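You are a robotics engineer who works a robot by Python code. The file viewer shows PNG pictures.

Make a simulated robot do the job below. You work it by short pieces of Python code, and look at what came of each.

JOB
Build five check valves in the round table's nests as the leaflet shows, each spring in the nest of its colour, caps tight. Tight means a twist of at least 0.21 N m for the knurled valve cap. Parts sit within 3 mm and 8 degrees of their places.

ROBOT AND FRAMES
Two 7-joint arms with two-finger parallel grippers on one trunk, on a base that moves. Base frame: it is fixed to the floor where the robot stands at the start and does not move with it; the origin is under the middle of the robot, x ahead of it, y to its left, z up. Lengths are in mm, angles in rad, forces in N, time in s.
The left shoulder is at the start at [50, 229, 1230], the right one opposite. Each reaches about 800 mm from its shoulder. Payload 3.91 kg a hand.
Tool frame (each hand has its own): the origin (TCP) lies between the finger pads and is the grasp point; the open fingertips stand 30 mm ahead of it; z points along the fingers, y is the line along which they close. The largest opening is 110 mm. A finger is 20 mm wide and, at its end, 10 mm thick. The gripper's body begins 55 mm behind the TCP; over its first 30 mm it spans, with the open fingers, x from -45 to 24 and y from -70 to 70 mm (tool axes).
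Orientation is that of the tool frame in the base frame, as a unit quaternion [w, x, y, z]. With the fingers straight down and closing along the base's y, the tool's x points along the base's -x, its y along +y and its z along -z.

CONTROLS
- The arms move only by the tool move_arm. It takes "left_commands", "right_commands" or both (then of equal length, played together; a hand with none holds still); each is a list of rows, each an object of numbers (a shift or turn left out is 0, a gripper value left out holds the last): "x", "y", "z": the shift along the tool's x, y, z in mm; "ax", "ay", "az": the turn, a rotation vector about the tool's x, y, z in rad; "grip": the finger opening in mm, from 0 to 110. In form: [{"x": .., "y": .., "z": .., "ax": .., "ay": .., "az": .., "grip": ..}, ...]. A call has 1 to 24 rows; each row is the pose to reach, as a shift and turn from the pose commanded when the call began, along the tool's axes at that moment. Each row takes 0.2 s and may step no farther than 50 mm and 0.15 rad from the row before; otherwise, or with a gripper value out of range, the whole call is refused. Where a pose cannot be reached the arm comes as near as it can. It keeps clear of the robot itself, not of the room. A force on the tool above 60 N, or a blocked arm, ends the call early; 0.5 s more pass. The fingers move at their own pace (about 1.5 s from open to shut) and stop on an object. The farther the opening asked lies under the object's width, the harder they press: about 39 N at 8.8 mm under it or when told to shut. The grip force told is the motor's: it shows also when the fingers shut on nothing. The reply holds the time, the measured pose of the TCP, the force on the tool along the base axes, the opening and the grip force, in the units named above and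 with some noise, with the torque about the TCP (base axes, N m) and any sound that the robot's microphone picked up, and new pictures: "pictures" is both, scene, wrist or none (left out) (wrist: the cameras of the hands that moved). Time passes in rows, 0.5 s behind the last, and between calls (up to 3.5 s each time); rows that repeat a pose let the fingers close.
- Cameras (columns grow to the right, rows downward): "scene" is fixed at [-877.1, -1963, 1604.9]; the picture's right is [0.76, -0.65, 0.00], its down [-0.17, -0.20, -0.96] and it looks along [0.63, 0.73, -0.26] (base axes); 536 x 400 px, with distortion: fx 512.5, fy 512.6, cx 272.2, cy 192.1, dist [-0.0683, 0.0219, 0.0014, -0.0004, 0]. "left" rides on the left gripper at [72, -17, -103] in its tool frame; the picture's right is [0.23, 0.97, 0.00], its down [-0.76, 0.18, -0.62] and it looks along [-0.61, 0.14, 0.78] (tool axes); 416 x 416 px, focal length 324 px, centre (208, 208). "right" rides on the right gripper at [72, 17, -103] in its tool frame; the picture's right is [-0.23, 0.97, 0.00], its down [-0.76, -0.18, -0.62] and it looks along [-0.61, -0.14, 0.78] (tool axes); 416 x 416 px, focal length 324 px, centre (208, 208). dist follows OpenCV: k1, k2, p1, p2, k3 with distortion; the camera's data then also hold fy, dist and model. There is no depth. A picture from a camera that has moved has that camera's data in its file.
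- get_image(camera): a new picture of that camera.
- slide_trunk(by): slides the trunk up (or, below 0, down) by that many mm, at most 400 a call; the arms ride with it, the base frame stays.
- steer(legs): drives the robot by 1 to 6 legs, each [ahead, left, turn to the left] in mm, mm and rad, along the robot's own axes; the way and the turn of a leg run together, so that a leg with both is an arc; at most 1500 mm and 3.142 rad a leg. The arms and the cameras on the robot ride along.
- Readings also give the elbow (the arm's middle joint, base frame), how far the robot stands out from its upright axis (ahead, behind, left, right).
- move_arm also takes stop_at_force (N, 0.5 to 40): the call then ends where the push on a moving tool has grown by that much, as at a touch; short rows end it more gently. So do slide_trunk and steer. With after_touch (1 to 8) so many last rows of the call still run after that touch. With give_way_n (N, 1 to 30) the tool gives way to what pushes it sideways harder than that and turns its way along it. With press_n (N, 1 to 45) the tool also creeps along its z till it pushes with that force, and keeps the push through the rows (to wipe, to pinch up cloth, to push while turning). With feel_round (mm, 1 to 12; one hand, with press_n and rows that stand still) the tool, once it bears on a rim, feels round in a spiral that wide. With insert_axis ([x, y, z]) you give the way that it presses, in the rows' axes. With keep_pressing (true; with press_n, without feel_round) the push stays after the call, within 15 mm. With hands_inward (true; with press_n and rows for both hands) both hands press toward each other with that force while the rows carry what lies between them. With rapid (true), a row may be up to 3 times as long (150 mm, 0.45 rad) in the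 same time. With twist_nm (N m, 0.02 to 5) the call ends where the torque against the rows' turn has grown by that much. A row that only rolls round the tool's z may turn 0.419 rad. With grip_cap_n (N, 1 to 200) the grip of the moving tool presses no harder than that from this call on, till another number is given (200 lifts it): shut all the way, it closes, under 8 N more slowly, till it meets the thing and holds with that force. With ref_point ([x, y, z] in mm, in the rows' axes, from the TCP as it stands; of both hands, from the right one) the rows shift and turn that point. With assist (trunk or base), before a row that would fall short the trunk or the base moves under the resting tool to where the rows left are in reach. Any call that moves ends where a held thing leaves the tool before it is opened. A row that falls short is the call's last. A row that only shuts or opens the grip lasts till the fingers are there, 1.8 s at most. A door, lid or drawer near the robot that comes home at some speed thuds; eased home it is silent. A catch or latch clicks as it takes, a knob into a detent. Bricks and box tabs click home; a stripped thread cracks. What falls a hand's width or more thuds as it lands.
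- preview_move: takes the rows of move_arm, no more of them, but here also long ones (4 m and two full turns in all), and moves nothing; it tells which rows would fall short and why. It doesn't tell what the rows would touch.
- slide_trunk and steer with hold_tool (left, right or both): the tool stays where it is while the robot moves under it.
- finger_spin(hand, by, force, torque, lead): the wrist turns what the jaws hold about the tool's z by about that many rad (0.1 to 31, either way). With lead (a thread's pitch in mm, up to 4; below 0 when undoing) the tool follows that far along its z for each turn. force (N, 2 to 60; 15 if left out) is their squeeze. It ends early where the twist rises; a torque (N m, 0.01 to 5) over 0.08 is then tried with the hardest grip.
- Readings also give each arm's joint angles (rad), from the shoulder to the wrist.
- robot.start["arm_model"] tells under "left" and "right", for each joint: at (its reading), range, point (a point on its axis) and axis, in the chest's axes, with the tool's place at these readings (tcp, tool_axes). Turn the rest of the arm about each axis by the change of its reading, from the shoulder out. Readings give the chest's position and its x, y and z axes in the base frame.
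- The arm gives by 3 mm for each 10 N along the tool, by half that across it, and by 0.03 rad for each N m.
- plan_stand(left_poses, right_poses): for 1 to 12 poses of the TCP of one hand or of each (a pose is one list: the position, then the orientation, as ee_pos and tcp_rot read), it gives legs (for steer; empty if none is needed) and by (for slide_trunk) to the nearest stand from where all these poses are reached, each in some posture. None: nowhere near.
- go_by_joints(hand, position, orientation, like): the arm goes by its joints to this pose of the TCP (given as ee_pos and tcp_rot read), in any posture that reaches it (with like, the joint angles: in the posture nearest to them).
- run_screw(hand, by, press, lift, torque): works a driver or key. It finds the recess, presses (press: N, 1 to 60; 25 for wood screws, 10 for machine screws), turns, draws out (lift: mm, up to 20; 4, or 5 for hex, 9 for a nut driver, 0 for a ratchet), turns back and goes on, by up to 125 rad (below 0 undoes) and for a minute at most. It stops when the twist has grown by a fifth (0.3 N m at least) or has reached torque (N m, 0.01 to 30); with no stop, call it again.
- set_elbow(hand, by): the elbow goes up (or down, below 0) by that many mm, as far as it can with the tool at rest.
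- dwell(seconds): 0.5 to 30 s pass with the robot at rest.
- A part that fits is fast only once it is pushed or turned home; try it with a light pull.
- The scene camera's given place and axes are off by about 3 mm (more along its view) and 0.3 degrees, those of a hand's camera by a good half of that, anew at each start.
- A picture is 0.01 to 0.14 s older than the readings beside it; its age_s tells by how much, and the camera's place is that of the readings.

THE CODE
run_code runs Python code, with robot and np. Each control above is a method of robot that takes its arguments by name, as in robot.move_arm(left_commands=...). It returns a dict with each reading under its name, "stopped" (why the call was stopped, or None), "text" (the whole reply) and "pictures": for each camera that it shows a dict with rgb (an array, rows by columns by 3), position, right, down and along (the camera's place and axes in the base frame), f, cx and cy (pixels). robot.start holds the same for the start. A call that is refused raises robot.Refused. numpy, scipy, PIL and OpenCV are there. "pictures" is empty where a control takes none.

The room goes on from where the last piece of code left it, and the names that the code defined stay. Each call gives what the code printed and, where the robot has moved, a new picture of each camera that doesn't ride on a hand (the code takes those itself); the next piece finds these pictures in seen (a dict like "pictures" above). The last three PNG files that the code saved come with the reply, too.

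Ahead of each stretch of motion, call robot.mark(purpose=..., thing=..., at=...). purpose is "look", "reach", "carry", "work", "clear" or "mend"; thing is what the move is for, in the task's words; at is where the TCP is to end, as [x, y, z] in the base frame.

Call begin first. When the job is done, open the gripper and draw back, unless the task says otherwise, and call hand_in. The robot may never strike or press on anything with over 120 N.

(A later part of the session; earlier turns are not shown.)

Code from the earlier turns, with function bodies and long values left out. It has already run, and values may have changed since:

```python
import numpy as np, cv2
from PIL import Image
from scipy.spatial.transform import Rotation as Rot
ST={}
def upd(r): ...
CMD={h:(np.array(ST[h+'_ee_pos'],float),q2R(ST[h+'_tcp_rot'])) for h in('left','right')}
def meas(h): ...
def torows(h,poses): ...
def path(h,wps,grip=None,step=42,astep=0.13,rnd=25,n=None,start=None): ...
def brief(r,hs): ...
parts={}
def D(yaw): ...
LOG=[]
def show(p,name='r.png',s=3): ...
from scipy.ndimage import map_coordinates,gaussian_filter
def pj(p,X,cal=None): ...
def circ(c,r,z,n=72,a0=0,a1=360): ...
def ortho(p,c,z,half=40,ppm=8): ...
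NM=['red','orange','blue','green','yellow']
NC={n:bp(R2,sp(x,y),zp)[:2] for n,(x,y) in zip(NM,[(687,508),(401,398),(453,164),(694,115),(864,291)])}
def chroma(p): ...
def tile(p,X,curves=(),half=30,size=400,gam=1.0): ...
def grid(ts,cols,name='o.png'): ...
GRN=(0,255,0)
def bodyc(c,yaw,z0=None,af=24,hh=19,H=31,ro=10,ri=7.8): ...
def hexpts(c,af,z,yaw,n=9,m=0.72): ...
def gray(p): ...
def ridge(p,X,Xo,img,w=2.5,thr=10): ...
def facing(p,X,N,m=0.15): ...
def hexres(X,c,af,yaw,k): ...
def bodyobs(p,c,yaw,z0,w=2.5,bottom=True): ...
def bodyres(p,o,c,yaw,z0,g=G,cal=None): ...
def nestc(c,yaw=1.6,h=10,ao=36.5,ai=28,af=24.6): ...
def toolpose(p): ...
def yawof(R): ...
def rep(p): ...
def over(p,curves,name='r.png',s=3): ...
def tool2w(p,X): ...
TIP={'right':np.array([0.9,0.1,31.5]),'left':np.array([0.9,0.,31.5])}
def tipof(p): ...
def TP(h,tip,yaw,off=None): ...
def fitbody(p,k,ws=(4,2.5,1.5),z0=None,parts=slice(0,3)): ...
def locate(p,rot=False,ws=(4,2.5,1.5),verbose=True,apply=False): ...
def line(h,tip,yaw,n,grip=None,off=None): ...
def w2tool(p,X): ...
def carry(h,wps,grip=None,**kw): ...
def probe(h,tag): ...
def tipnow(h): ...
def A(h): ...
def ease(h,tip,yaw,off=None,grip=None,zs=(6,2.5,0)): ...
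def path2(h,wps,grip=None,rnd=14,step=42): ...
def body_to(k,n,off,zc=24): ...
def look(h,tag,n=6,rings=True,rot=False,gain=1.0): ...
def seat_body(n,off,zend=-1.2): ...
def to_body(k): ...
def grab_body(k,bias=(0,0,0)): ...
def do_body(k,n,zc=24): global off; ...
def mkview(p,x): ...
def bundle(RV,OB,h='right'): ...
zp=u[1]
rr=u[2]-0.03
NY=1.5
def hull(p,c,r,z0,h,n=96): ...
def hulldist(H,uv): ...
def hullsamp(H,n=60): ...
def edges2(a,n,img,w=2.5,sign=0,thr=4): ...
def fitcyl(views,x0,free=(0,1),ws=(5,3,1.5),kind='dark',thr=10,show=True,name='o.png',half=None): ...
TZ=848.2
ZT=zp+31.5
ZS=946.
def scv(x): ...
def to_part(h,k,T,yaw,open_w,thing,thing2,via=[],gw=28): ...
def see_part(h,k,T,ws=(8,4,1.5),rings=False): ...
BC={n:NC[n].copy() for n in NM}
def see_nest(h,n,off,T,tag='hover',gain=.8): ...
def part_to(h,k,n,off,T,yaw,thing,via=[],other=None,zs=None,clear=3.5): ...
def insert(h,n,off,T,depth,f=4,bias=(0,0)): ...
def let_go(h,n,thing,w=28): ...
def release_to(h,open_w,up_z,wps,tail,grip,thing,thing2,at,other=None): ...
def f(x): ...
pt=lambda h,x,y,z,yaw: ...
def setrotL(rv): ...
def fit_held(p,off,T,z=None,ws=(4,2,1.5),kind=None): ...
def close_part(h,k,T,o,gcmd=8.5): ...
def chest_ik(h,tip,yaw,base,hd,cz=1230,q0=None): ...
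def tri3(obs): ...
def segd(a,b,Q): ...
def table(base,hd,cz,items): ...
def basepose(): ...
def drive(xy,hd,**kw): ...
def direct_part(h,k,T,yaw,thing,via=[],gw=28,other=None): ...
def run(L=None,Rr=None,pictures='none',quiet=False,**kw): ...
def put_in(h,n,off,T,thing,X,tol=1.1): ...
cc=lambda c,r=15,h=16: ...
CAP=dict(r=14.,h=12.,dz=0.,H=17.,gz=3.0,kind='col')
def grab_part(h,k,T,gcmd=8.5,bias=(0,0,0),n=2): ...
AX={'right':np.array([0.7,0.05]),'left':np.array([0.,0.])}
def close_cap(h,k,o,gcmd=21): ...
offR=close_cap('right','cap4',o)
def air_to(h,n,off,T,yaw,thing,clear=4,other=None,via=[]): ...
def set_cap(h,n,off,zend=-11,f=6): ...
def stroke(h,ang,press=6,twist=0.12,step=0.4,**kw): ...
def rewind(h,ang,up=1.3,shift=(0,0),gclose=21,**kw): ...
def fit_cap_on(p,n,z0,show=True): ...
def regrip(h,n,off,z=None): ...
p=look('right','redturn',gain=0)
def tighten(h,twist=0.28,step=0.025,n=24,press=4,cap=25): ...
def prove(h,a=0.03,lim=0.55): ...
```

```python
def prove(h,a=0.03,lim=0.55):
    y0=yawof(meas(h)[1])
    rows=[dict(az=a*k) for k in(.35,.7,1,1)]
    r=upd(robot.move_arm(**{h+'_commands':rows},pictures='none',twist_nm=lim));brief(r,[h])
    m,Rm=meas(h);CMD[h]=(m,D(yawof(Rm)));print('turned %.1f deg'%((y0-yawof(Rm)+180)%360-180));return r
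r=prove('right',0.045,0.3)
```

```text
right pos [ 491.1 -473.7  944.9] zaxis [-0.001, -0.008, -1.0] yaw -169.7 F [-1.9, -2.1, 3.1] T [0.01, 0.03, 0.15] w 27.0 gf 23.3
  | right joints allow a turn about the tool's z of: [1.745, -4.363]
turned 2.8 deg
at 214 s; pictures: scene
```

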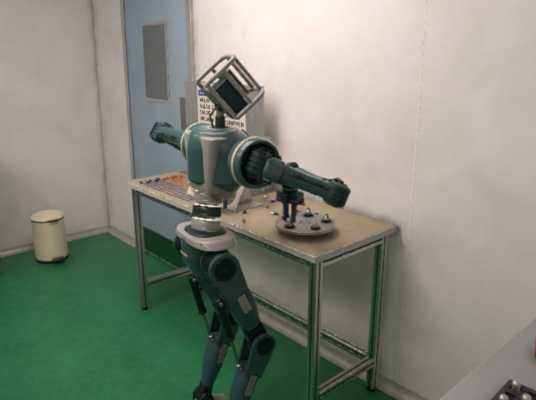

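```python
pa=LOG[-1]
p=look('right','redtight',gain=0);locate(p,True);locate(pa,True)
over(p,[(circ(NC[m],rr,zp),GRN) for m in NM]+[c for m in NM for c in nestc(NC[m],NY,h=9.5,ao=35,af=25)[:2]],'r2.png')
Xc=[*BC['red'],ZT-8]
grid([ortho(q,BC['red'],ZT-5,26,12) for q in(pa,p)],2)
```

```text
redtight shift [-0.58, 1.46, -0.58] rot mrad [-0.0, 0.0, -0.0] rms 0.07 [('red', 27), ('orange', 25)]
redtight tip [491.57, -472.36, 912.77] yaw -169.60 tilt mrad [-2.6, -9.8] true-cmd [-0.24, 1.56, -0.33] camdata-cmd [0.7, 0.2, 0.6] read-cmd [0.0, 0.0, 0.0]
redtight shift [-0.01, -0.0, -0.01] rot mrad [-0.2, 0.1, -0.7] rms 0.07 [('red', 27), ('orange', 25)]
redturn shift [0.02, 0.01, -0.03] rot mrad [-0.0, 0.1, -0.0] rms 0.08 [('red', 31), ('orange', 18)]
at 214 s; pictures: r2.png, o.png
```

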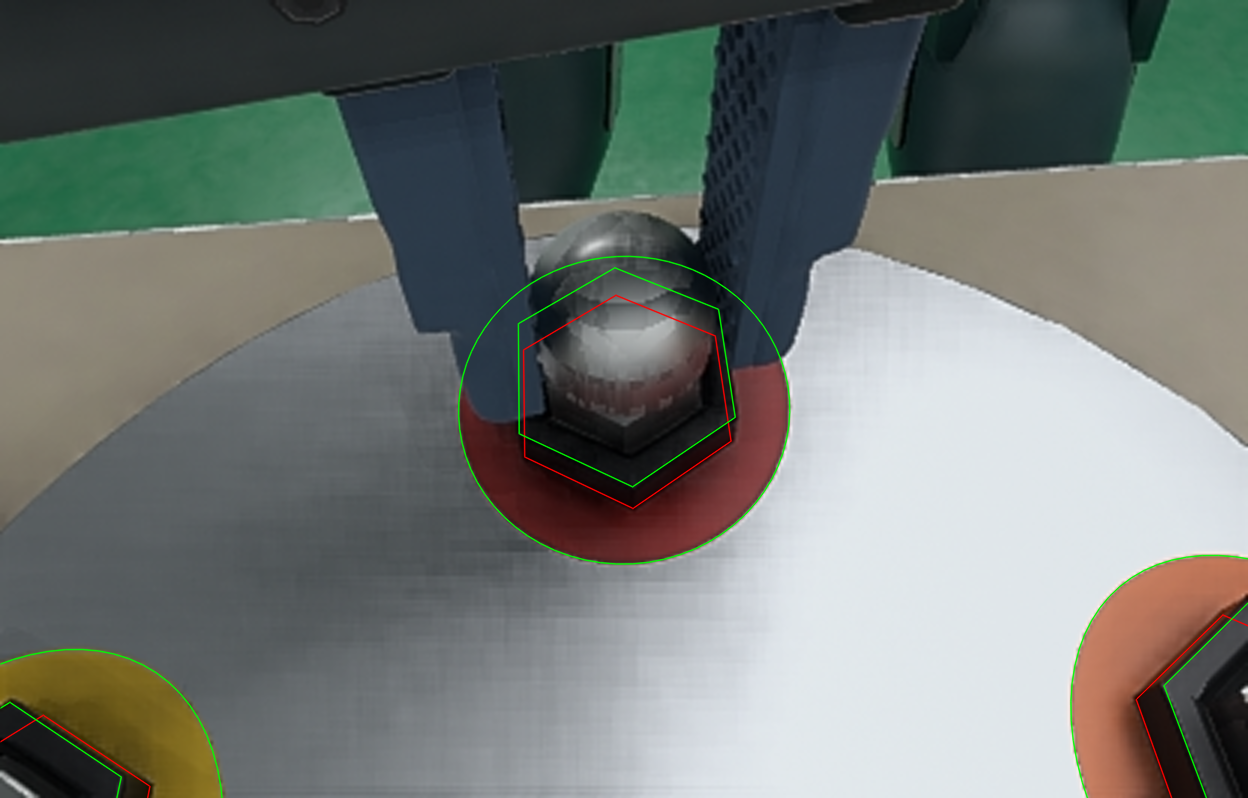

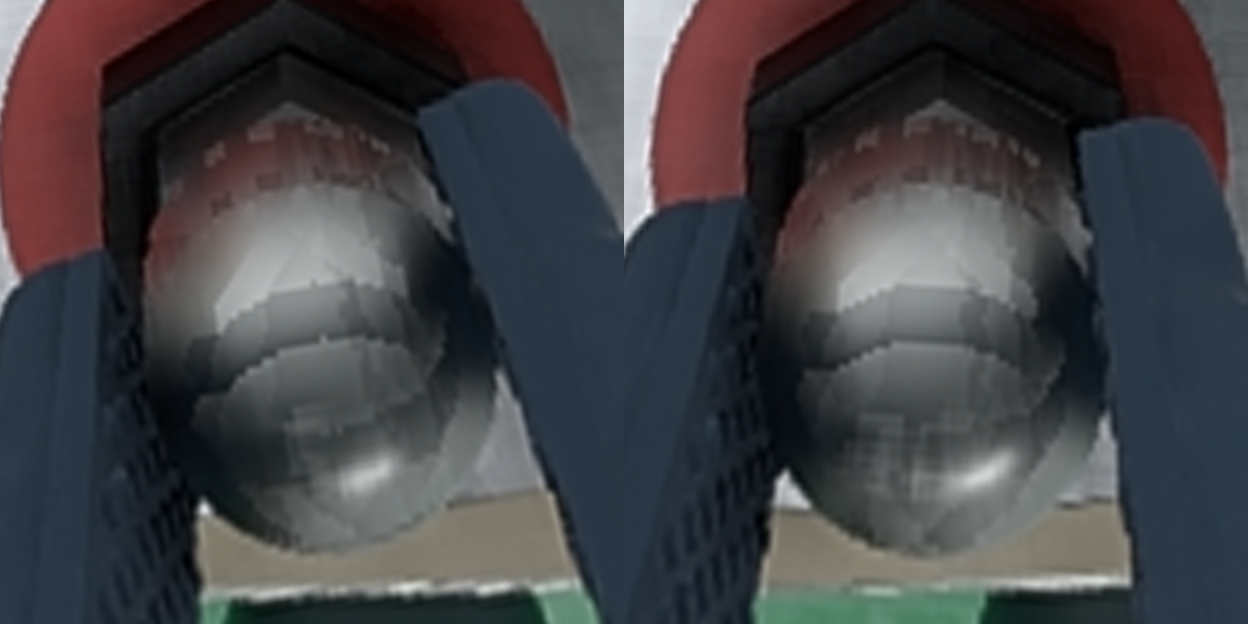

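```python
y0=yawof(meas('right')[1])
r=upd(robot.finger_spin(hand='right',by=1.2,force=20,torque=0.3,lead=1.5));brief(r,['right'])
m,Rm=meas('right');CMD['right']=(m,D(yawof(Rm)));print('yaw change',(y0-yawof(Rm)+180)%360-180,ST['t'])
p=look('right','redtight2');zc=fit_cap_on(p,'red',ZT-10.3)
```

```text
right pos [ 491.1 -474.2  945.3] zaxis [0.001, -0.007, -1.0] yaw 121.7 F [0.0, -0.3, 0.1] T [-0.01, 0.0, 0.01] w 42.1 gf 0.2
  | fingers rolled: 1.204
  | strokes: 2
yaw change 68.5816475146766 220.8
redtight2 shift [0.15, 0.89, 0.46] rot mrad [0.0, -0.0, 0.0] rms 0.09 [('red', 48), ('orange', 41)]
redtight2 tip [491.66, -473.53, 913.67] yaw 121.62 tilt mrad [0.9, -9.0] true-cmd [0.15, 1.66, 0.16] camdata-cmd [0.0, 1.7, -0.7] read-cmd [0.0, 0.0, 0.0]
cap bottom - rim -9.64 med 0.30
at 221 s; pictures: scene, r.png
```

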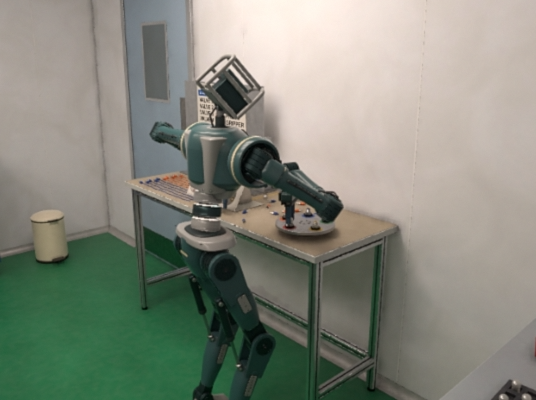

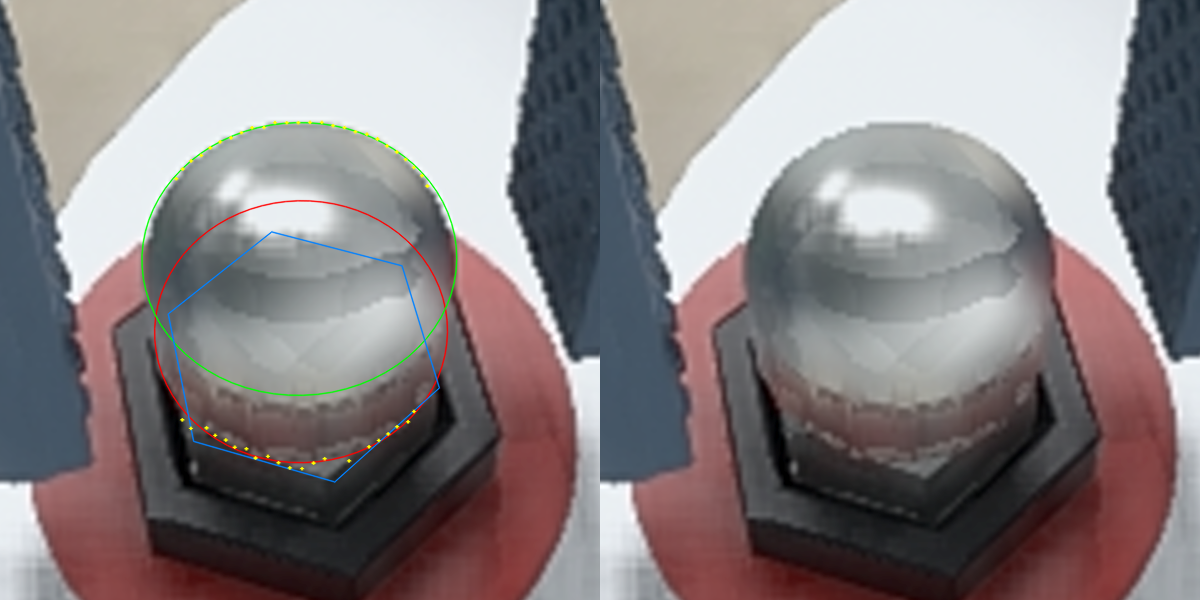

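```python
t,Rt=toolpose(p);CMD['right']=(t,Rt)
yw=yawof(Rt)
ps=TP('right',[*BC['red'],ZT-7.8],yw)
r=run(Rr=[(*ps,36),(*ps,0),(*ps,0),(*ps,0),(*ps,0)],grip_cap_n=200)
pb=look('right','redfull',gain=0)
def tighten(h,twist=0.3,step=0.025,n=16,press=None,**kw):
    y0=yawof(meas(h)[1])
    rows=[dict(az=step*(i+1)) for i in range(n)]
    if press: kw['press_n']=press
    r=upd(robot.move_arm(**{h+'_commands':rows},pictures='none',twist_nm=twist,**kw));brief(r,[h])
    m,Rm=meas(h);CMD[h]=(m,D(yawof(Rm)));print('turned %.1f deg'%((y0-yawof(Rm)+180)%360-180));return r
r=tighten('right',0.33)
pc=look('right','redfull2',gain=0)
grid([ortho(q,BC['red'],ZT-5,20,16) for q in(pb,pc)],2)
```

```text
right pos [ 490.5 -472.6  947. ] zaxis [-0.003, 0.004, -1.0] yaw 121.6 F [-1.7, 1.0, -0.7] T [0.0, 0.04, 0.0] w 26.9 gf 39.0
  | right joints allow a turn about the tool's z of: [0.698, -5.585]
redfull shift [-0.02, 0.06, -0.55] rot mrad [-0.0, 0.0, -0.0] rms 0.14 [('red', 29), ('orange', 55)]
redfull tip [490.12, -473.16, 913.78] yaw 121.60 tilt mrad [-1.4, 5.8] true-cmd [0.07, -0.52, -0.12] camdata-cmd [-0.2, -1.0, 0.2] read-cmd [0.8, -0.5, 1.3]
right pos [ 490.4 -472.5  946.7] zaxis [0.005, 0.006, -1.0] yaw 103.6 F [0.4, 1.2, 1.0] T [0.03, 0.0, 0.01] w 26.6 gf 38.9
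STOPPED stopped in row 14 (right hand): the torque grew by the amount asked; the commanded pose is now the measured one
  | right joints allow a turn about the tool's z of: [0.349, -5.934]
  | stopped in row 14 (right hand): the torque grew by the amount asked; the commanded pose is now the measured one
turned 17.9 deg
redfull2 shift [-0.31, 0.55, -0.78] rot mrad [-0.0, 0.0, 0.0] rms 0.11 [('red', 36), ('orange', 31)]
redfull2 tip [489.99, -472.92, 913.71] yaw 103.50 tilt mrad [4.6, 5.5] true-cmd [-0.69, 0.2, -1.18] camdata-cmd [-0.9, -0.8, -0.9] read-cmd [0.0, 0.0, 0.0]
at 227 s; pictures: scene, o.png
```

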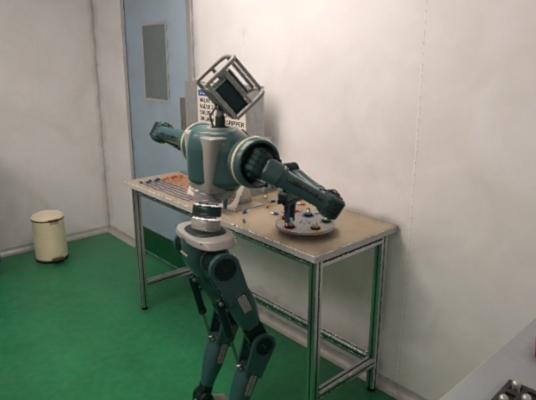

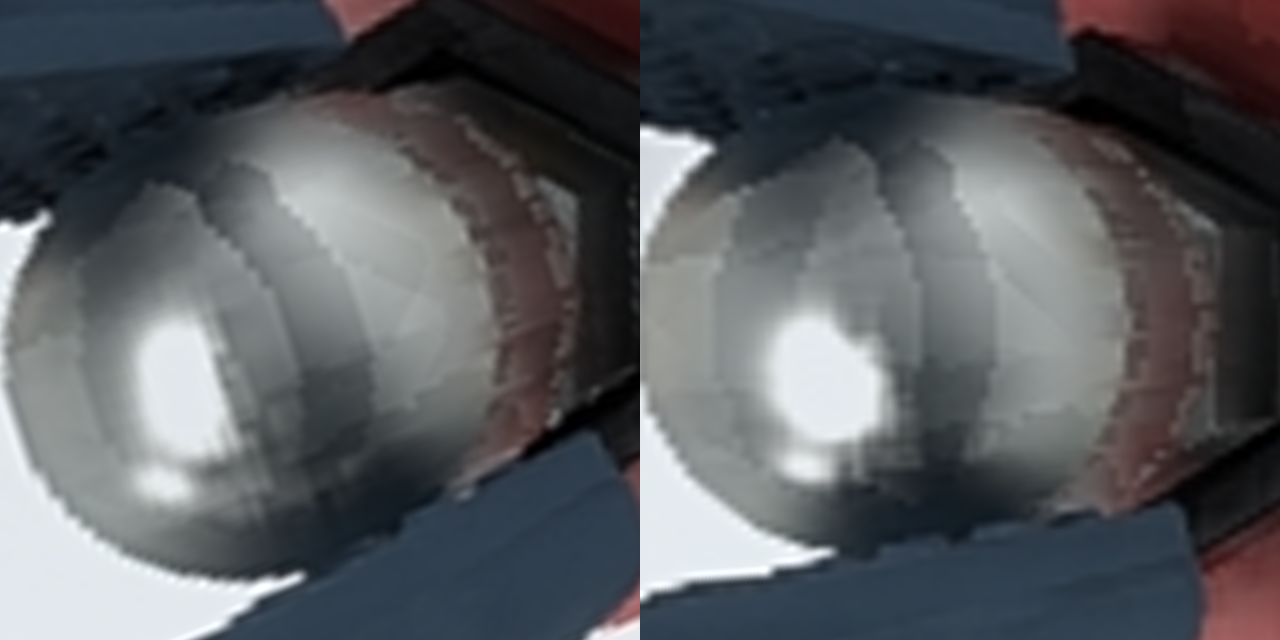

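```python
def unwrap(p,c,z0,a0,a1,r=13.9,ppd=6,h=14,ppm=8):
    a=np.radians(np.arange(a0,a1,1/ppd));z=z0+h-np.arange(-1*ppm,(h+3)*ppm)/ppm
    Aa,Zz=np.meshgrid(a,z);uv=pj(p,np.dstack([c[0]+r*np.cos(Aa),c[1]+r*np.sin(Aa),Zz])).astype(np.float32)
    im=cv2.remap(p['rgb'],uv[...,0],uv[...,1],cv2.INTER_CUBIC).astype(float)
    g=im.mean(2);g=g-gaussian_filter(g,(6,25));return np.clip(128+g*6,0,255).astype(np.uint8)
seq=[q for q in LOG if q['tag'] in('redturn','redtight','redtight2','redfull','redfull2')][-5:]
print([(q['tag'],round(yawof(toolpose(q)[1]),1)) for q in seq])
im=np.vstack([unwrap(q,BC['red'],ZT-9.8,-130,70) for q in seq]);im=np.dstack([im]*3)
for k in range(0,200,15): im[::4,k*6]=(255,0,0)
Image.fromarray(im).save('o.png')
```

```text
[('redturn', np.float64(-157.0)), ('redtight', np.float64(-169.6)), ('redtight2', np.float64(121.6)), ('redfull', np.float64(121.6)), ('redfull2', np.float64(103.5))]
at 227 s; pictures: o.png
```

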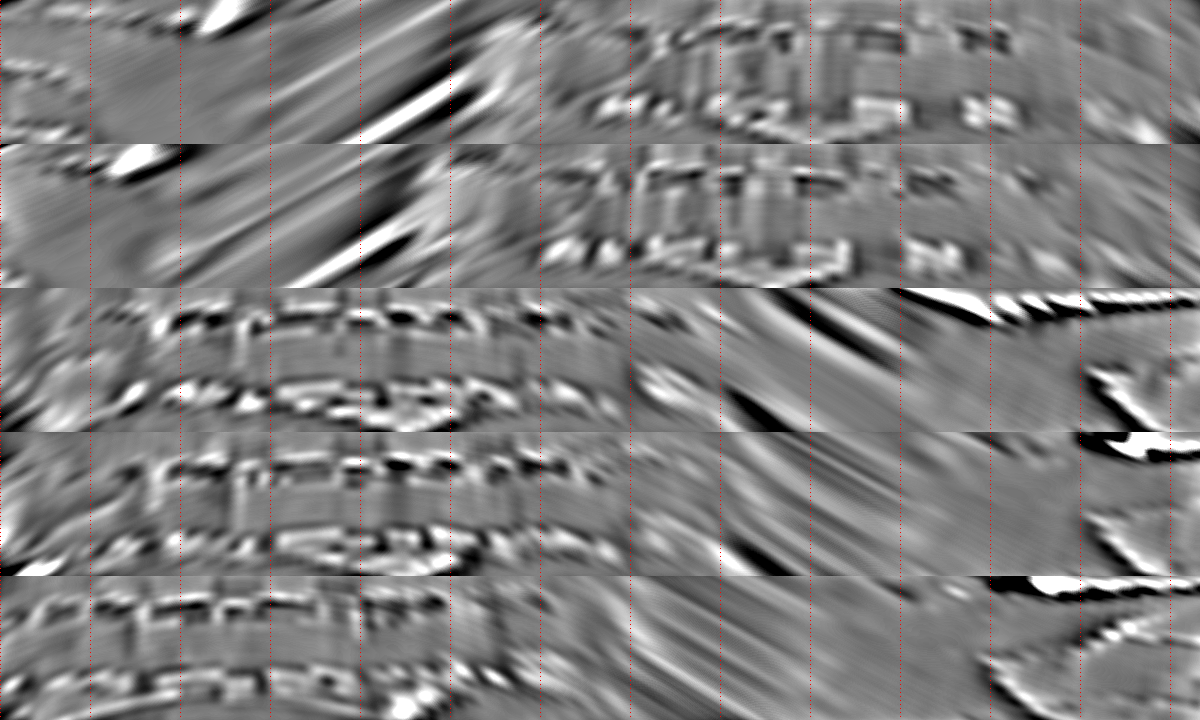

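```python
r=prove('right',0.04,0.5)
```

```text
right pos [ 490.5 -472.5  946.7] zaxis [0.005, 0.009, -1.0] yaw 101.6 F [0.2, 3.8, -0.3] T [0.0, 0.01, 0.26] w 26.6 gf 39.0
  | right joints allow a turn about the tool's z of: [0.349, -5.934]
turned 2.0 deg
at 228 s; pictures: scene
```

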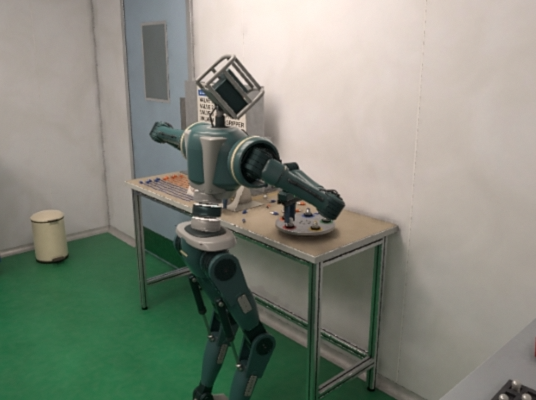

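```python
def turn_read(h,a,lim=0.45,step=0.06):
    y0=yawof(meas(h)[1]);n=max(2,int(np.ceil(a/step)))
    rows=[dict(az=a*(i+1)/n) for i in range(n)]
    r=upd(robot.move_arm(**{h+'_commands':rows},pictures='none',twist_nm=lim));brief(r,[h])
    m,Rm=meas(h);CMD[h]=(m,D(yawof(Rm)));print('turned %.1f deg'%((y0-yawof(Rm)+180)%360-180),'twist',ST[h+'_wrist_torque'][2]);return r
r=turn_read('right',0.2,0.3,0.04)
r=upd(robot.dwell(seconds=0.5));print(ST['right_wrist_torque'],[l for l in r['text'].split('\n') if 'right' in l and ('mean' in l or 'torque' in l)])
```

```text
right pos [ 490.5 -472.7  946.7] zaxis [0.007, 0.004, -1.0] yaw 90.3 F [2.7, 1.6, 0.3] T [0.03, -0.03, 0.41] w 26.8 gf 39.9
  | right joints allow a turn about the tool's z of: [0.0, -6.109]
turned 11.3 deg twist 0.41
[0.02, -0.06, 0.32] ['right_mean force: [2.06, 1.69, -0.26]', 'right_wrist_torque: [0.02, -0.06, 0.32]']
at 231 s; pictures: scene
```

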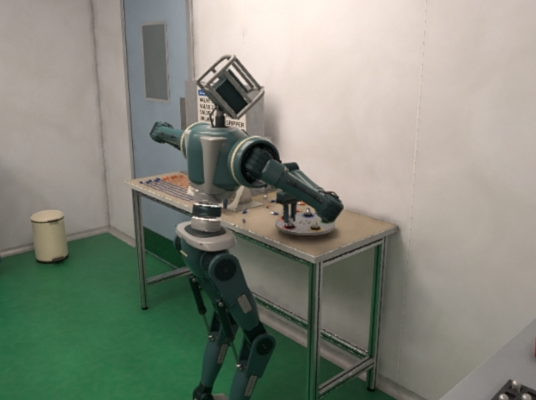

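```python
robot.mark(purpose='clear',thing='knurled valve cap',at=[640,-720,1017])
r=upd(robot.move_arm(right_commands=[dict(grip=44)],pictures='none'));brief(r,['right'])
p=look('right','reddone');CMD['right']=toolpose(p);zc=fit_cap_on(p,'red',ZT-10.3)
robot.mark(purpose='reach',thing='knurled valve cap',at=[*parts['cap5'],TZ+34])
CMD['left']=(CMD['left'][0],Rot.from_rotvec([-0.002,0,0]).as_matrix()@CMD['left'][1])
p,o=grab_part('left','cap5',CAP,n=3)
assert 1<o[2]-TIP['left'][2]<5.5
offL=close_cap('left','cap5',o)
```

```text
right pos [ 490.  -473.8  946.1] zaxis [0.009, 0.006, -1.0] yaw 89.7 F [0.7, 0.3, 0.7] T [0.01, -0.03, 0.01] w 43.7 gf 0.0
  | right joints allow a turn about the tool's z of: [0.0, -6.109]
reddone shift [0.06, -0.18, 0.12] rot mrad [0.0, 0.0, -0.0] rms 0.14 [('red', 46), ('orange', 16), ('blue', 31), ('yellow', 21)]
reddone tip [489.45, -474.31, 913.7] yaw 89.59 tilt mrad [8.1, 3.6] true-cmd [-1.25, -0.93, -1.19] camdata-cmd [-2.6, -1.0, -2.6] read-cmd [-0.5, -1.1, -0.6]
cap bottom - rim -9.59 med 0.29
cap5low tip [464.31, -17.52, 850.77] yaw 14.64 tilt mrad [-0.7, -7.8] true-cmd [0.04, 0.64, -0.44] camdata-cmd [-0.0, 0.6, -0.4] read-cmd [0.2, 1.4, -1.0]
cyl [464.39, -17.64, 13.91, 848.2, 13.54] med 0.36 [55]
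before closing [-0.05, -0.12, 34.37] stick-out 2.6 moved [0.1, 0.27]
left pos [463.  -17.7 880.3] zaxis [-0.001, -0.006, -1.0] yaw 14.6 F [-0.9, 0.6, -0.9] T [0.02, -0.03, 0.03] w 27.1 gf 23.5
  | left joints allow a turn about the tool's z of: [4.014, -1.92]
cap5grip tip [463.65, -17.47, 850.42] yaw 14.66 tilt mrad [2.0, -3.6] true-cmd [-0.73, 0.23, -0.56] camdata-cmd [-0.9, 0.6, 0.1] read-cmd [-1.3, -0.1, -2.5]
held [-0.48, 0.0, 34.02] res 0.41 0.41 30
at 234 s; pictures: scene, r.png, l2.png, l0.png
```

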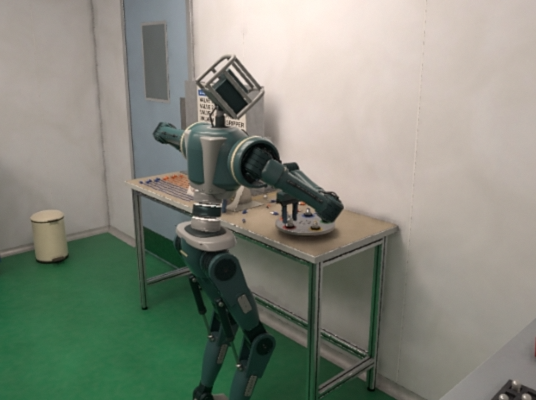

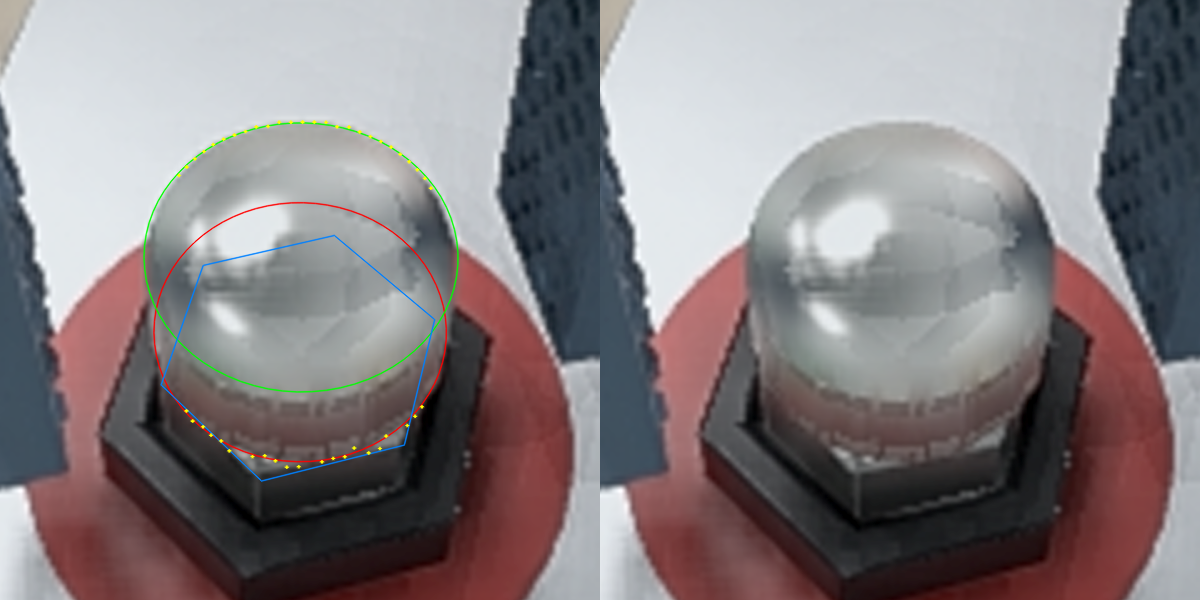

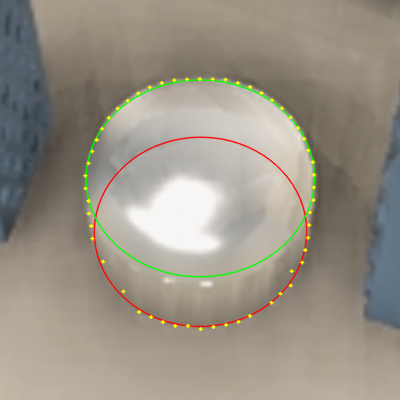

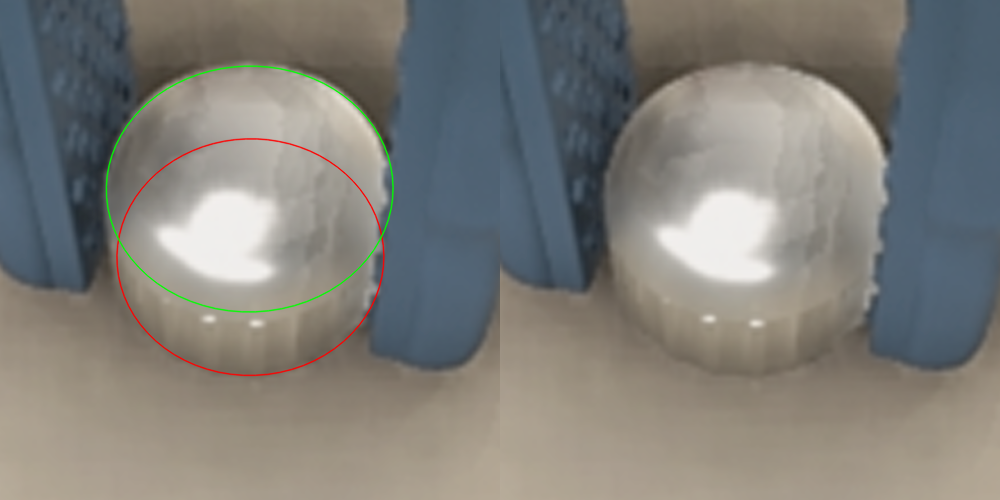

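```python
def path_unwind(h,tips,dyaw,n,grip,hold=1,rnd=16):
    """positions through tips; yaw changes by dyaw (deg, may pass 180) once the fingers are clear"""
    y0=yawof(CMD[h][1]);ps=path(h,[TP(h,t,y0) for t in tips],n=n,rnd=rnd,grip=grip)
    w=np.minimum(1,np.minimum((np.arange(n-hold)+1)/2,(n-hold-np.arange(n-hold))/2.5));f=np.r_[np.zeros(hold),np.cumsum(w)/w.sum()]
    return [(*TP(h,p+D(y0)@TIP[h],y0+dyaw*k),g) for (p,R,g),k in zip(ps,f)]
def steps(ps,h):
    P_=[CMD[h]]+[x[:2] for x in ps];return round(max(np.linalg.norm(b[0]-a[0]) for a,b in zip(P_,P_[1:])),1),round(max(Rot.from_matrix(a[1].T@b[1]).magnitude() for a,b in zip(P_,P_[1:])),2)
YL=72;c=CMD['left'][0]+CMD['left'][1]@offL;BC['orange']=NC['orange']+[0.05,-0.2]
lp=path('left',[TP('left',[*c[:2],TZ+25],15,offL),TP('left',[c[0]+5,c[1]-15,ZS-5],15,offL),TP('left',[512,-130,ZS],35,offL),TP('left',[*(BC['orange']+[-2,10]),ZS+2],YL,offL),TP('left',[*BC['orange'],ZT+15],YL,offL)],rnd=16)+ease('left',[*BC['orange'],ZT+4],YL,offL,zs=(5.5,2.2,0))
t=tipnow('right')
rp=path_unwind('right',[[t[0],t[1],960],[640,-720,985]],270.4,16,44,hold=2)
print(len(lp),steps(lp,'left'),steps(rp,'right'),[tuple(x[0].round()) for x in rp[:4]])
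rp2=rp+[rp[-1]]*(len(lp)-len(rp))
r=robot.preview_move(left_commands=torows('left',lp),right_commands=torows('right',rp2));print(r['text'])
assert 'every row' in r['text'] and len(lp)<=24
robot.mark(purpose='carry',thing='knurled valve cap',at=[*NC['orange'],ZT+28])
r=run(L=lp,Rr=rp,rapid=True)
p,X=see_nest('left','orange',offL,CAP);print(ST['left_joint angles'],ST['left_elbow'],ST['right_joint angles'])
```

```text
17 (np.float64(36.1), 0.11) (np.float64(22.7), 0.37) [(np.float64(489.0), np.float64(-474.0), np.float64(959.0)), (np.float64(490.0), np.float64(-474.0), np.float64(981.0)), (np.float64(496.0), np.float64(-485.0), np.float64(992.0)), (np.float64(507.0), np.float64(-503.0), np.float64(995.0))]
right hand would fall short: row 11, 12, 13, 14, 15, 16, 17 (row 11: joint 6, 7 at its end (1 is at the shoulder); short by 8.0 mm and 2.496 rad; another posture of the arm reaches the last pose; with assist the robot looks for a place from which the rows are in reach)
Traceback (most recent call last):
  File "code98", line 16, in <module>
    assert 'every row' in r['text'] and len(lp)<=24
           ^^^^^^^^^^^^^^^^^^^^^^^^^^^^^^^^^^^^^^^^
AssertionError
at 234 s; pictures: scene
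```

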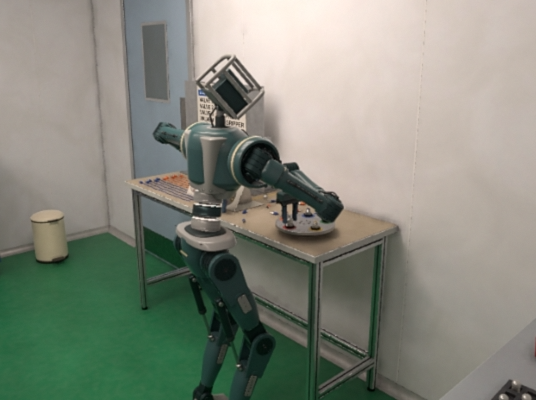

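```python
def torows(h,poses):
    p0,Rr=CMD[h];rows=[];last=np.zeros(3)
    for p,R,g in poses:
        d=Rr.T@(np.array(p)-p0);a=Rot.from_matrix(Rr.T@R).as_rotvec();n=np.linalg.norm(a)
        if n>1e-6:
            b=a*(1-2*np.pi/n)
            if np.linalg.norm(b-last)<np.linalg.norm(a-last): a=b
        last=a
        row=dict(x=float(d[0]),y=float(d[1]),z=float(d[2]),ax=float(a[0]),ay=float(a[1]),az=float(a[2]))
        if g is not None: row['grip']=float(g)
        rows.append(row)
    return rows
r=robot.preview_move(left_commands=torows('left',lp),right_commands=torows('right',rp2));print(r['text'])
assert 'every row' in r['text'] and len(lp)<=24
robot.mark(purpose='carry',thing='knurled valve cap',at=[*NC['orange'],ZT+28])
r=run(L=lp,Rr=rp,rapid=True)
p,X=see_nest('left','orange',offL,CAP);print(ST['left_joint angles'],ST['left_elbow'],ST['right_joint angles'])
```

```text
every row is in reach
left pos [ 546.9 -383.6  961.1] zaxis [-0.0, -0.003, -1.0] yaw 71.4 F [-0.2, 0.4, -0.5] T [0.03, -0.01, -0.01] w 27.1 gf 23.4
right pos [ 642.5 -719.7 1015.9] zaxis [0.002, 0.004, -1.0] yaw 0.1 F [1.5, 0.2, -0.2] T [0.01, -0.01, -0.01] w 43.7 gf 0.1
  | left joints allow a turn about the tool's z of: [5.934, -0.175]
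  | right joints allow a turn about the tool's z of: [5.585, -0.349]
orangehover shift [-0.78, 0.17, 0.26] rot mrad [0.0, 0.0, -0.0] rms 0.10 [('orange', 43), ('blue', 29)]
orangehover tip [547.2, -383.99, 929.42] yaw 71.51 tilt mrad [0.1, -1.3] true-cmd [-3.97, 0.41, 1.5] camdata-cmd [-4.7, 0.1, 2.0] read-cmd [-4.3, 0.8, 1.4]
body in nest at [-0.44, 0.19] 13
bottom - rim centre [-3.96, 0.37, 5.5]
[1.37, 0.475, -1.611, 1.991, 1.356, -1.522, 2.908] [556.3, -85.6, 1169.0] [1.419, 0.86, -1.422, 1.6, -1.665, 1.604, -2.55]
at 238 s; pictures: scene, l.png
```

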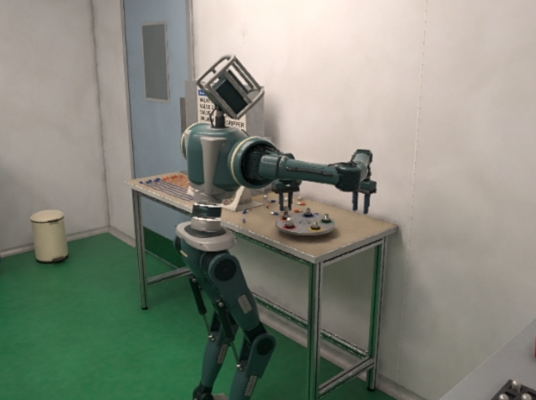

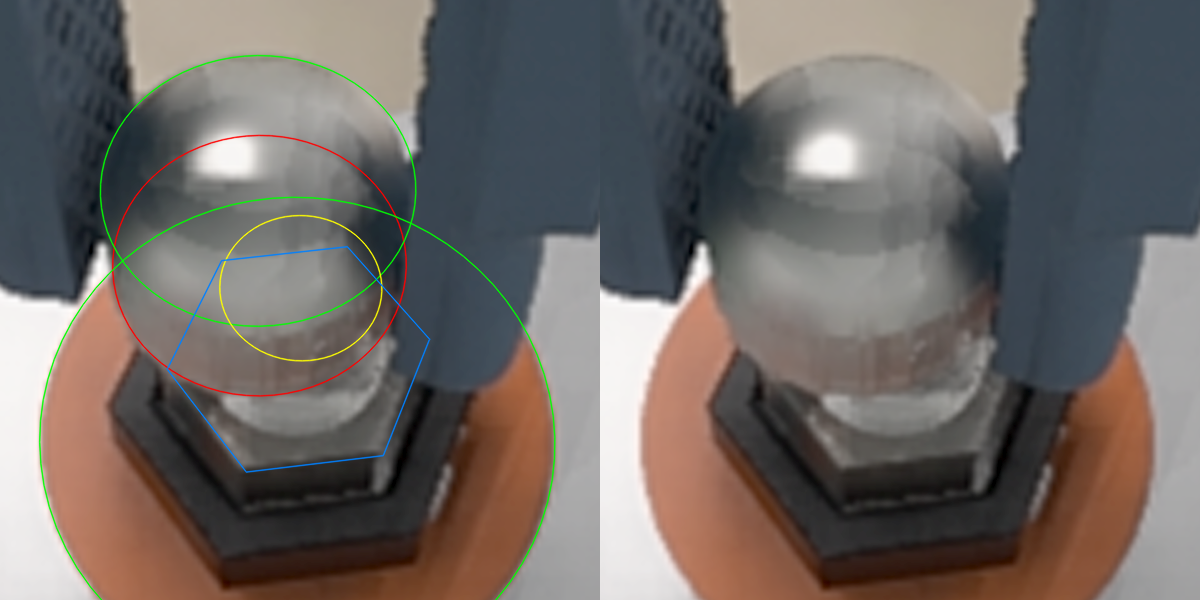

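```python
CMD['left']=(toolpose(p)[0],D(71.5));BC['orange']=NC['orange']+[-0.1,0.0]
def cap_on(h,n,off,X):
    yaw=yawof(CMD[h][1])
    if np.linalg.norm(X[:2]-BC[n])>1.5:
        run(**{A(h):[(*TP(h,[*BC[n],ZT+2.5],yaw,off),None)]},quiet=True)
        p,X=see_nest(h,n,off,CAP,gain=.7)
        assert np.linalg.norm(X[:2]-BC[n])<1.8
    r=run(**{A(h):[(*TP(h,[*BC[n],ZT+z],yaw,off),None) for z in(1.5,-1,-3.5,-5.5,-7)]},stop_at_force=8)
    return see_nest(h,n,off,CAP,'set',gain=1 if r['stopped'] else 0)
p,X=cap_on('left','orange',offL,X)
```

```text
orangehover shift [0.21, 0.18, -0.53] rot mrad [0.0, 0.0, -0.0] rms 0.11 [('orange', 40), ('blue', 24)]
orangehover tip [551.03, -384.89, 925.87] yaw 71.53 tilt mrad [-2.5, 0.2] true-cmd [0.1, -0.75, -0.55] camdata-cmd [-1.1, -1.5, -0.0] read-cmd [1.5, -0.9, -0.0]
body in nest at [-0.39, 0.28] 17
bottom - rim centre [0.01, -0.74, 1.95]
left pos [ 552.5 -385.3  949.3] zaxis [0.002, -0.003, -1.0] yaw 71.4 F [1.1, 0.0, 3.9] T [-0.03, -0.05, 0.0] w 27.1 gf 23.5
  | left joints allow a turn about the tool's z of: [5.934, -0.349]
orangeset shift [0.0, -0.12, -0.21] rot mrad [-0.0, 0.0, -0.0] rms 0.07 [('orange', 38), ('blue', 19)]
orangeset tip [551.24, -384.23, 917.86] yaw 71.42 tilt mrad [0.7, -0.6] true-cmd [0.2, -0.06, 0.94] camdata-cmd [-0.4, 0.8, 2.2] read-cmd [1.5, -1.1, 0.6]
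bottom - rim centre [0.22, -0.08, -6.06]
at 240 s; pictures: scene, l.png
```

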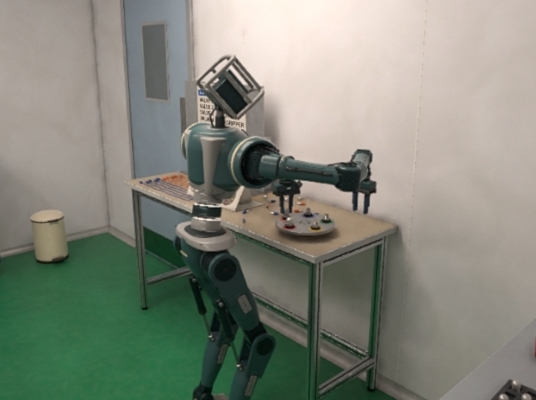

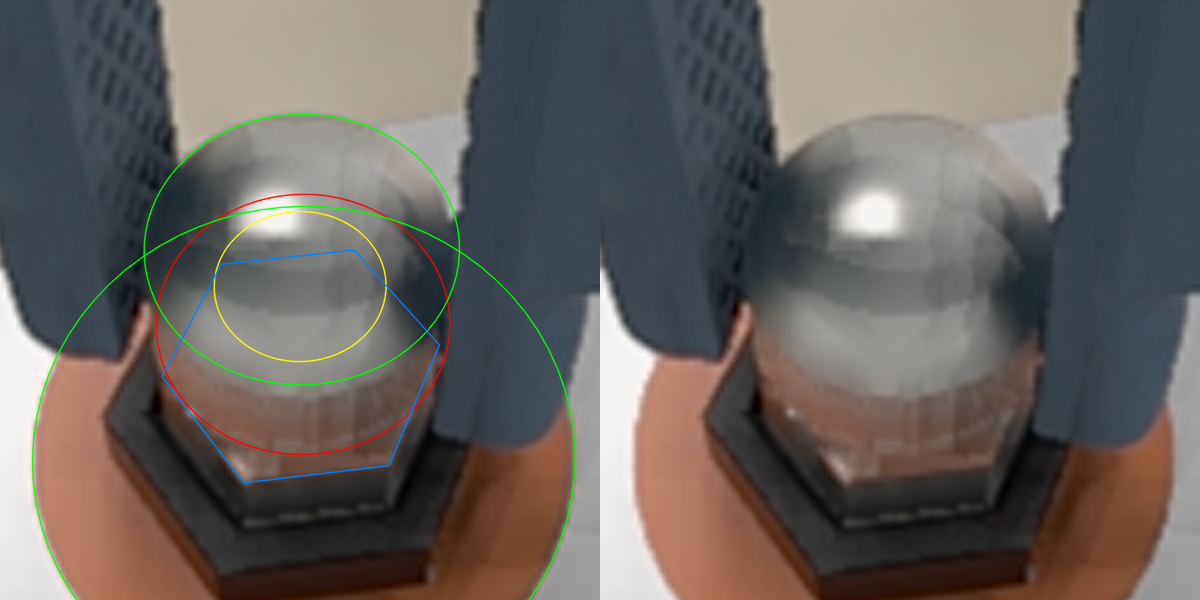

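```python
def rewind2(h,n,ang,ztip,gclose,pressed=1.4):
    p=look(h,n+'turn',gain=0);t=tool2w(p,np.r_[AX[h],TIP[h][2]]);R=toolpose(p)[1]
    d=np.r_[(BC[n]-t[:2])*0.6,np.clip(ztip-t[2]+pressed,-1,4)];d=R.T@d
    N=int(np.ceil(ang/0.41))
    rows=[dict(grip=35.5)]+[dict(x=float(d[0]*k),y=float(d[1]*k),z=float(d[2]*k),az=float(-ang*k),grip=35.5) for k in (np.arange(N)+1)/N]
    rows.append(dict(rows[-1],grip=gclose))
    r=upd(robot.move_arm(**{h+'_commands':rows},pictures='none'));brief(r,[h]);m,Rm=meas(h);CMD[h]=(m,D(yawof(Rm)));return r
def screw(h,n,ang=5.6,twist=0.27,total=0.,maxs=5):
    robot.mark(purpose='work',thing='knurled valve cap',at=[*NC[n],ZT+24])
    for i in range(maxs):
        q0=yawof(meas(h)[1]);r=stroke(h,ang,press=5,twist=twist)
        a=np.radians((q0-yawof(meas(h)[1]))%360);total+=a;print('== total %.2f rad'%total,ST[h+'_elbow'])
        if r['stopped'] or 'crack' in r['text'] or a<ang-0.3: break
        if ST[h+'_wrist_torque'][2]>0.27: break
        rewind2(h,n,ang,ZT-6-1.25*total/2/np.pi+3,21 if total<14 else 0)
    return total
r=robot.preview_move(left_commands=[dict(az=0.4*(i+1)) for i in range(14)]);print(r['text'])
assert 'every row' in r['text']
tot=screw('left','orange')
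```

```text
every row is in reach
left pos [ 551.1 -384.   948.9] zaxis [-0.001, 0.003, -1.0] yaw 110.7 F [0.8, 0.6, 3.1] T [0.06, 0.0, 0.08] w 27.1 gf 23.0
  | left joints allow a turn about the tool's z of: [0.349, -5.76]
rolled 5.56 dz -0.4
== total 5.60 rad [560.6, -93.3, 1208.6]
orangeturn shift [0.67, -0.11, -1.47] rot mrad [0.0, -0.0, 0.0] rms 0.09 [('red', 32), ('orange', 31), ('blue', 15)]
orangeturn tip [551.15, -383.56, 916.31] yaw 110.80 tilt mrad [2.3, 1.7] true-cmd [-0.02, 0.39, -0.79] camdata-cmd [-1.5, 1.1, 1.5] read-cmd [0.0, 0.0, 0.0]
left pos [ 551.  -383.3  950.5] zaxis [0.0, 0.0, -1.0] yaw 71.6 F [-0.1, 0.5, 0.2] T [0.04, 0.02, 0.0] w 26.6 gf 23.1
  | left joints allow a turn about the tool's z of: [5.934, -0.349]
left pos [ 551.8 -384.4  947.9] zaxis [-0.003, -0.001, -1.0] yaw 110.6 F [-0.8, 1.2, 4.6] T [0.01, -0.02, 0.02] w 26.6 gf 23.1
  | left joints allow a turn about the tool's z of: [0.349, -5.934]
rolled 5.54 dz -2.6
== total 11.20 rad [559.9, -89.0, 1197.4]
orangeturn shift [-0.13, -0.08, 0.33] rot mrad [0.0, 0.0, -0.0] rms 0.07 [('red', 33), ('orange', 31), ('blue', 15)]
orangeturn tip [551.36, -383.88, 916.88] yaw 110.64 tilt mrad [-2.7, -1.8] true-cmd [-0.35, 0.58, 0.78] camdata-cmd [-0.5, 1.5, 1.0] read-cmd [0.0, 0.0, 0.0]
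left pos [ 551.9 -384.4  947.2] zaxis [0.002, -0.003, -1.0] yaw 71.9 F [0.8, -0.2, 0.3] T [0.0, -0.04, 0.03] w 27.1 gf 25.0
  | left joints allow a turn about the tool's z of: [5.934, -0.349]
left pos [ 550.2 -383.8  946.3] zaxis [-0.001, 0.003, -1.0] yaw 111.0 F [0.5, 1.2, 5.7] T [0.02, 0.03, 0.03] w 27.1 gf 25.0
  | left joints allow a turn about the tool's z of: [0.349, -5.934]
rolled 5.49 dz -0.9
== total 16.80 rad [559.7, -86.6, 1182.7]
orangeturn shift [0.86, 0.07, 0.38] rot mrad [-0.0, 0.0, -0.0] rms 0.10 [('red', 33), ('orange', 31), ('blue', 15)]
orangeturn tip [551.31, -383.75, 914.65] yaw 111.09 tilt mrad [-0.3, 1.4] true-cmd [1.12, 0.01, 0.15] camdata-cmd [0.6, -0.1, -0.5] read-cmd [0.0, 0.0, 0.0]
left pos [ 550.1 -384.1  946.4] zaxis [-0.004, 0.002, -1.0] yaw 71.6 F [0.8, 0.0, -0.5] T [-0.03, -0.01, 0.07] w 26.9 gf 38.8
  | left joints allow a turn about the tool's z of: [5.934, -0.349]
left pos [ 551.6 -384.8  945.8] zaxis [0.004, -0.004, -1.0] yaw -83.7 F [1.0, -0.5, 1.1] T [-0.01, 0.01, -0.06] w 26.5 gf 38.7
STOPPED stopped in row 8 (left hand): the torque grew by the amount asked; the commanded pose is now the measured one
  | left joints allow a turn about the tool's z of: [3.142, -2.967]
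  | stopped in row 8 (left hand): the torque grew by the amount asked; the commanded pose is now the measured one
rolled 2.61 dz -0.6
== total 19.51 rad [542.4, -84.7, 1129.9]
at 267 s; pictures: scene
```

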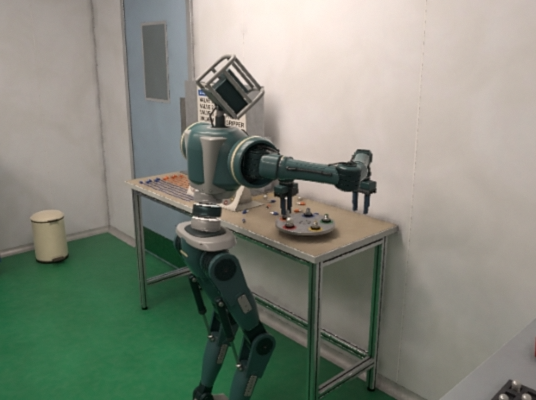

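```python
r=turn_read('left',0.15,0.42,0.05)
```

```text
left pos [ 551.7 -384.9  945.8] zaxis [0.001, -0.001, -1.0] yaw -91.1 F [-2.4, -1.5, 0.4] T [0.06, 0.01, 0.33] w 26.5 gf 39.2
  | left joints allow a turn about the tool's z of: [2.967, -3.142]
turned 7.4 deg twist 0.33
at 268 s; pictures: scene
```

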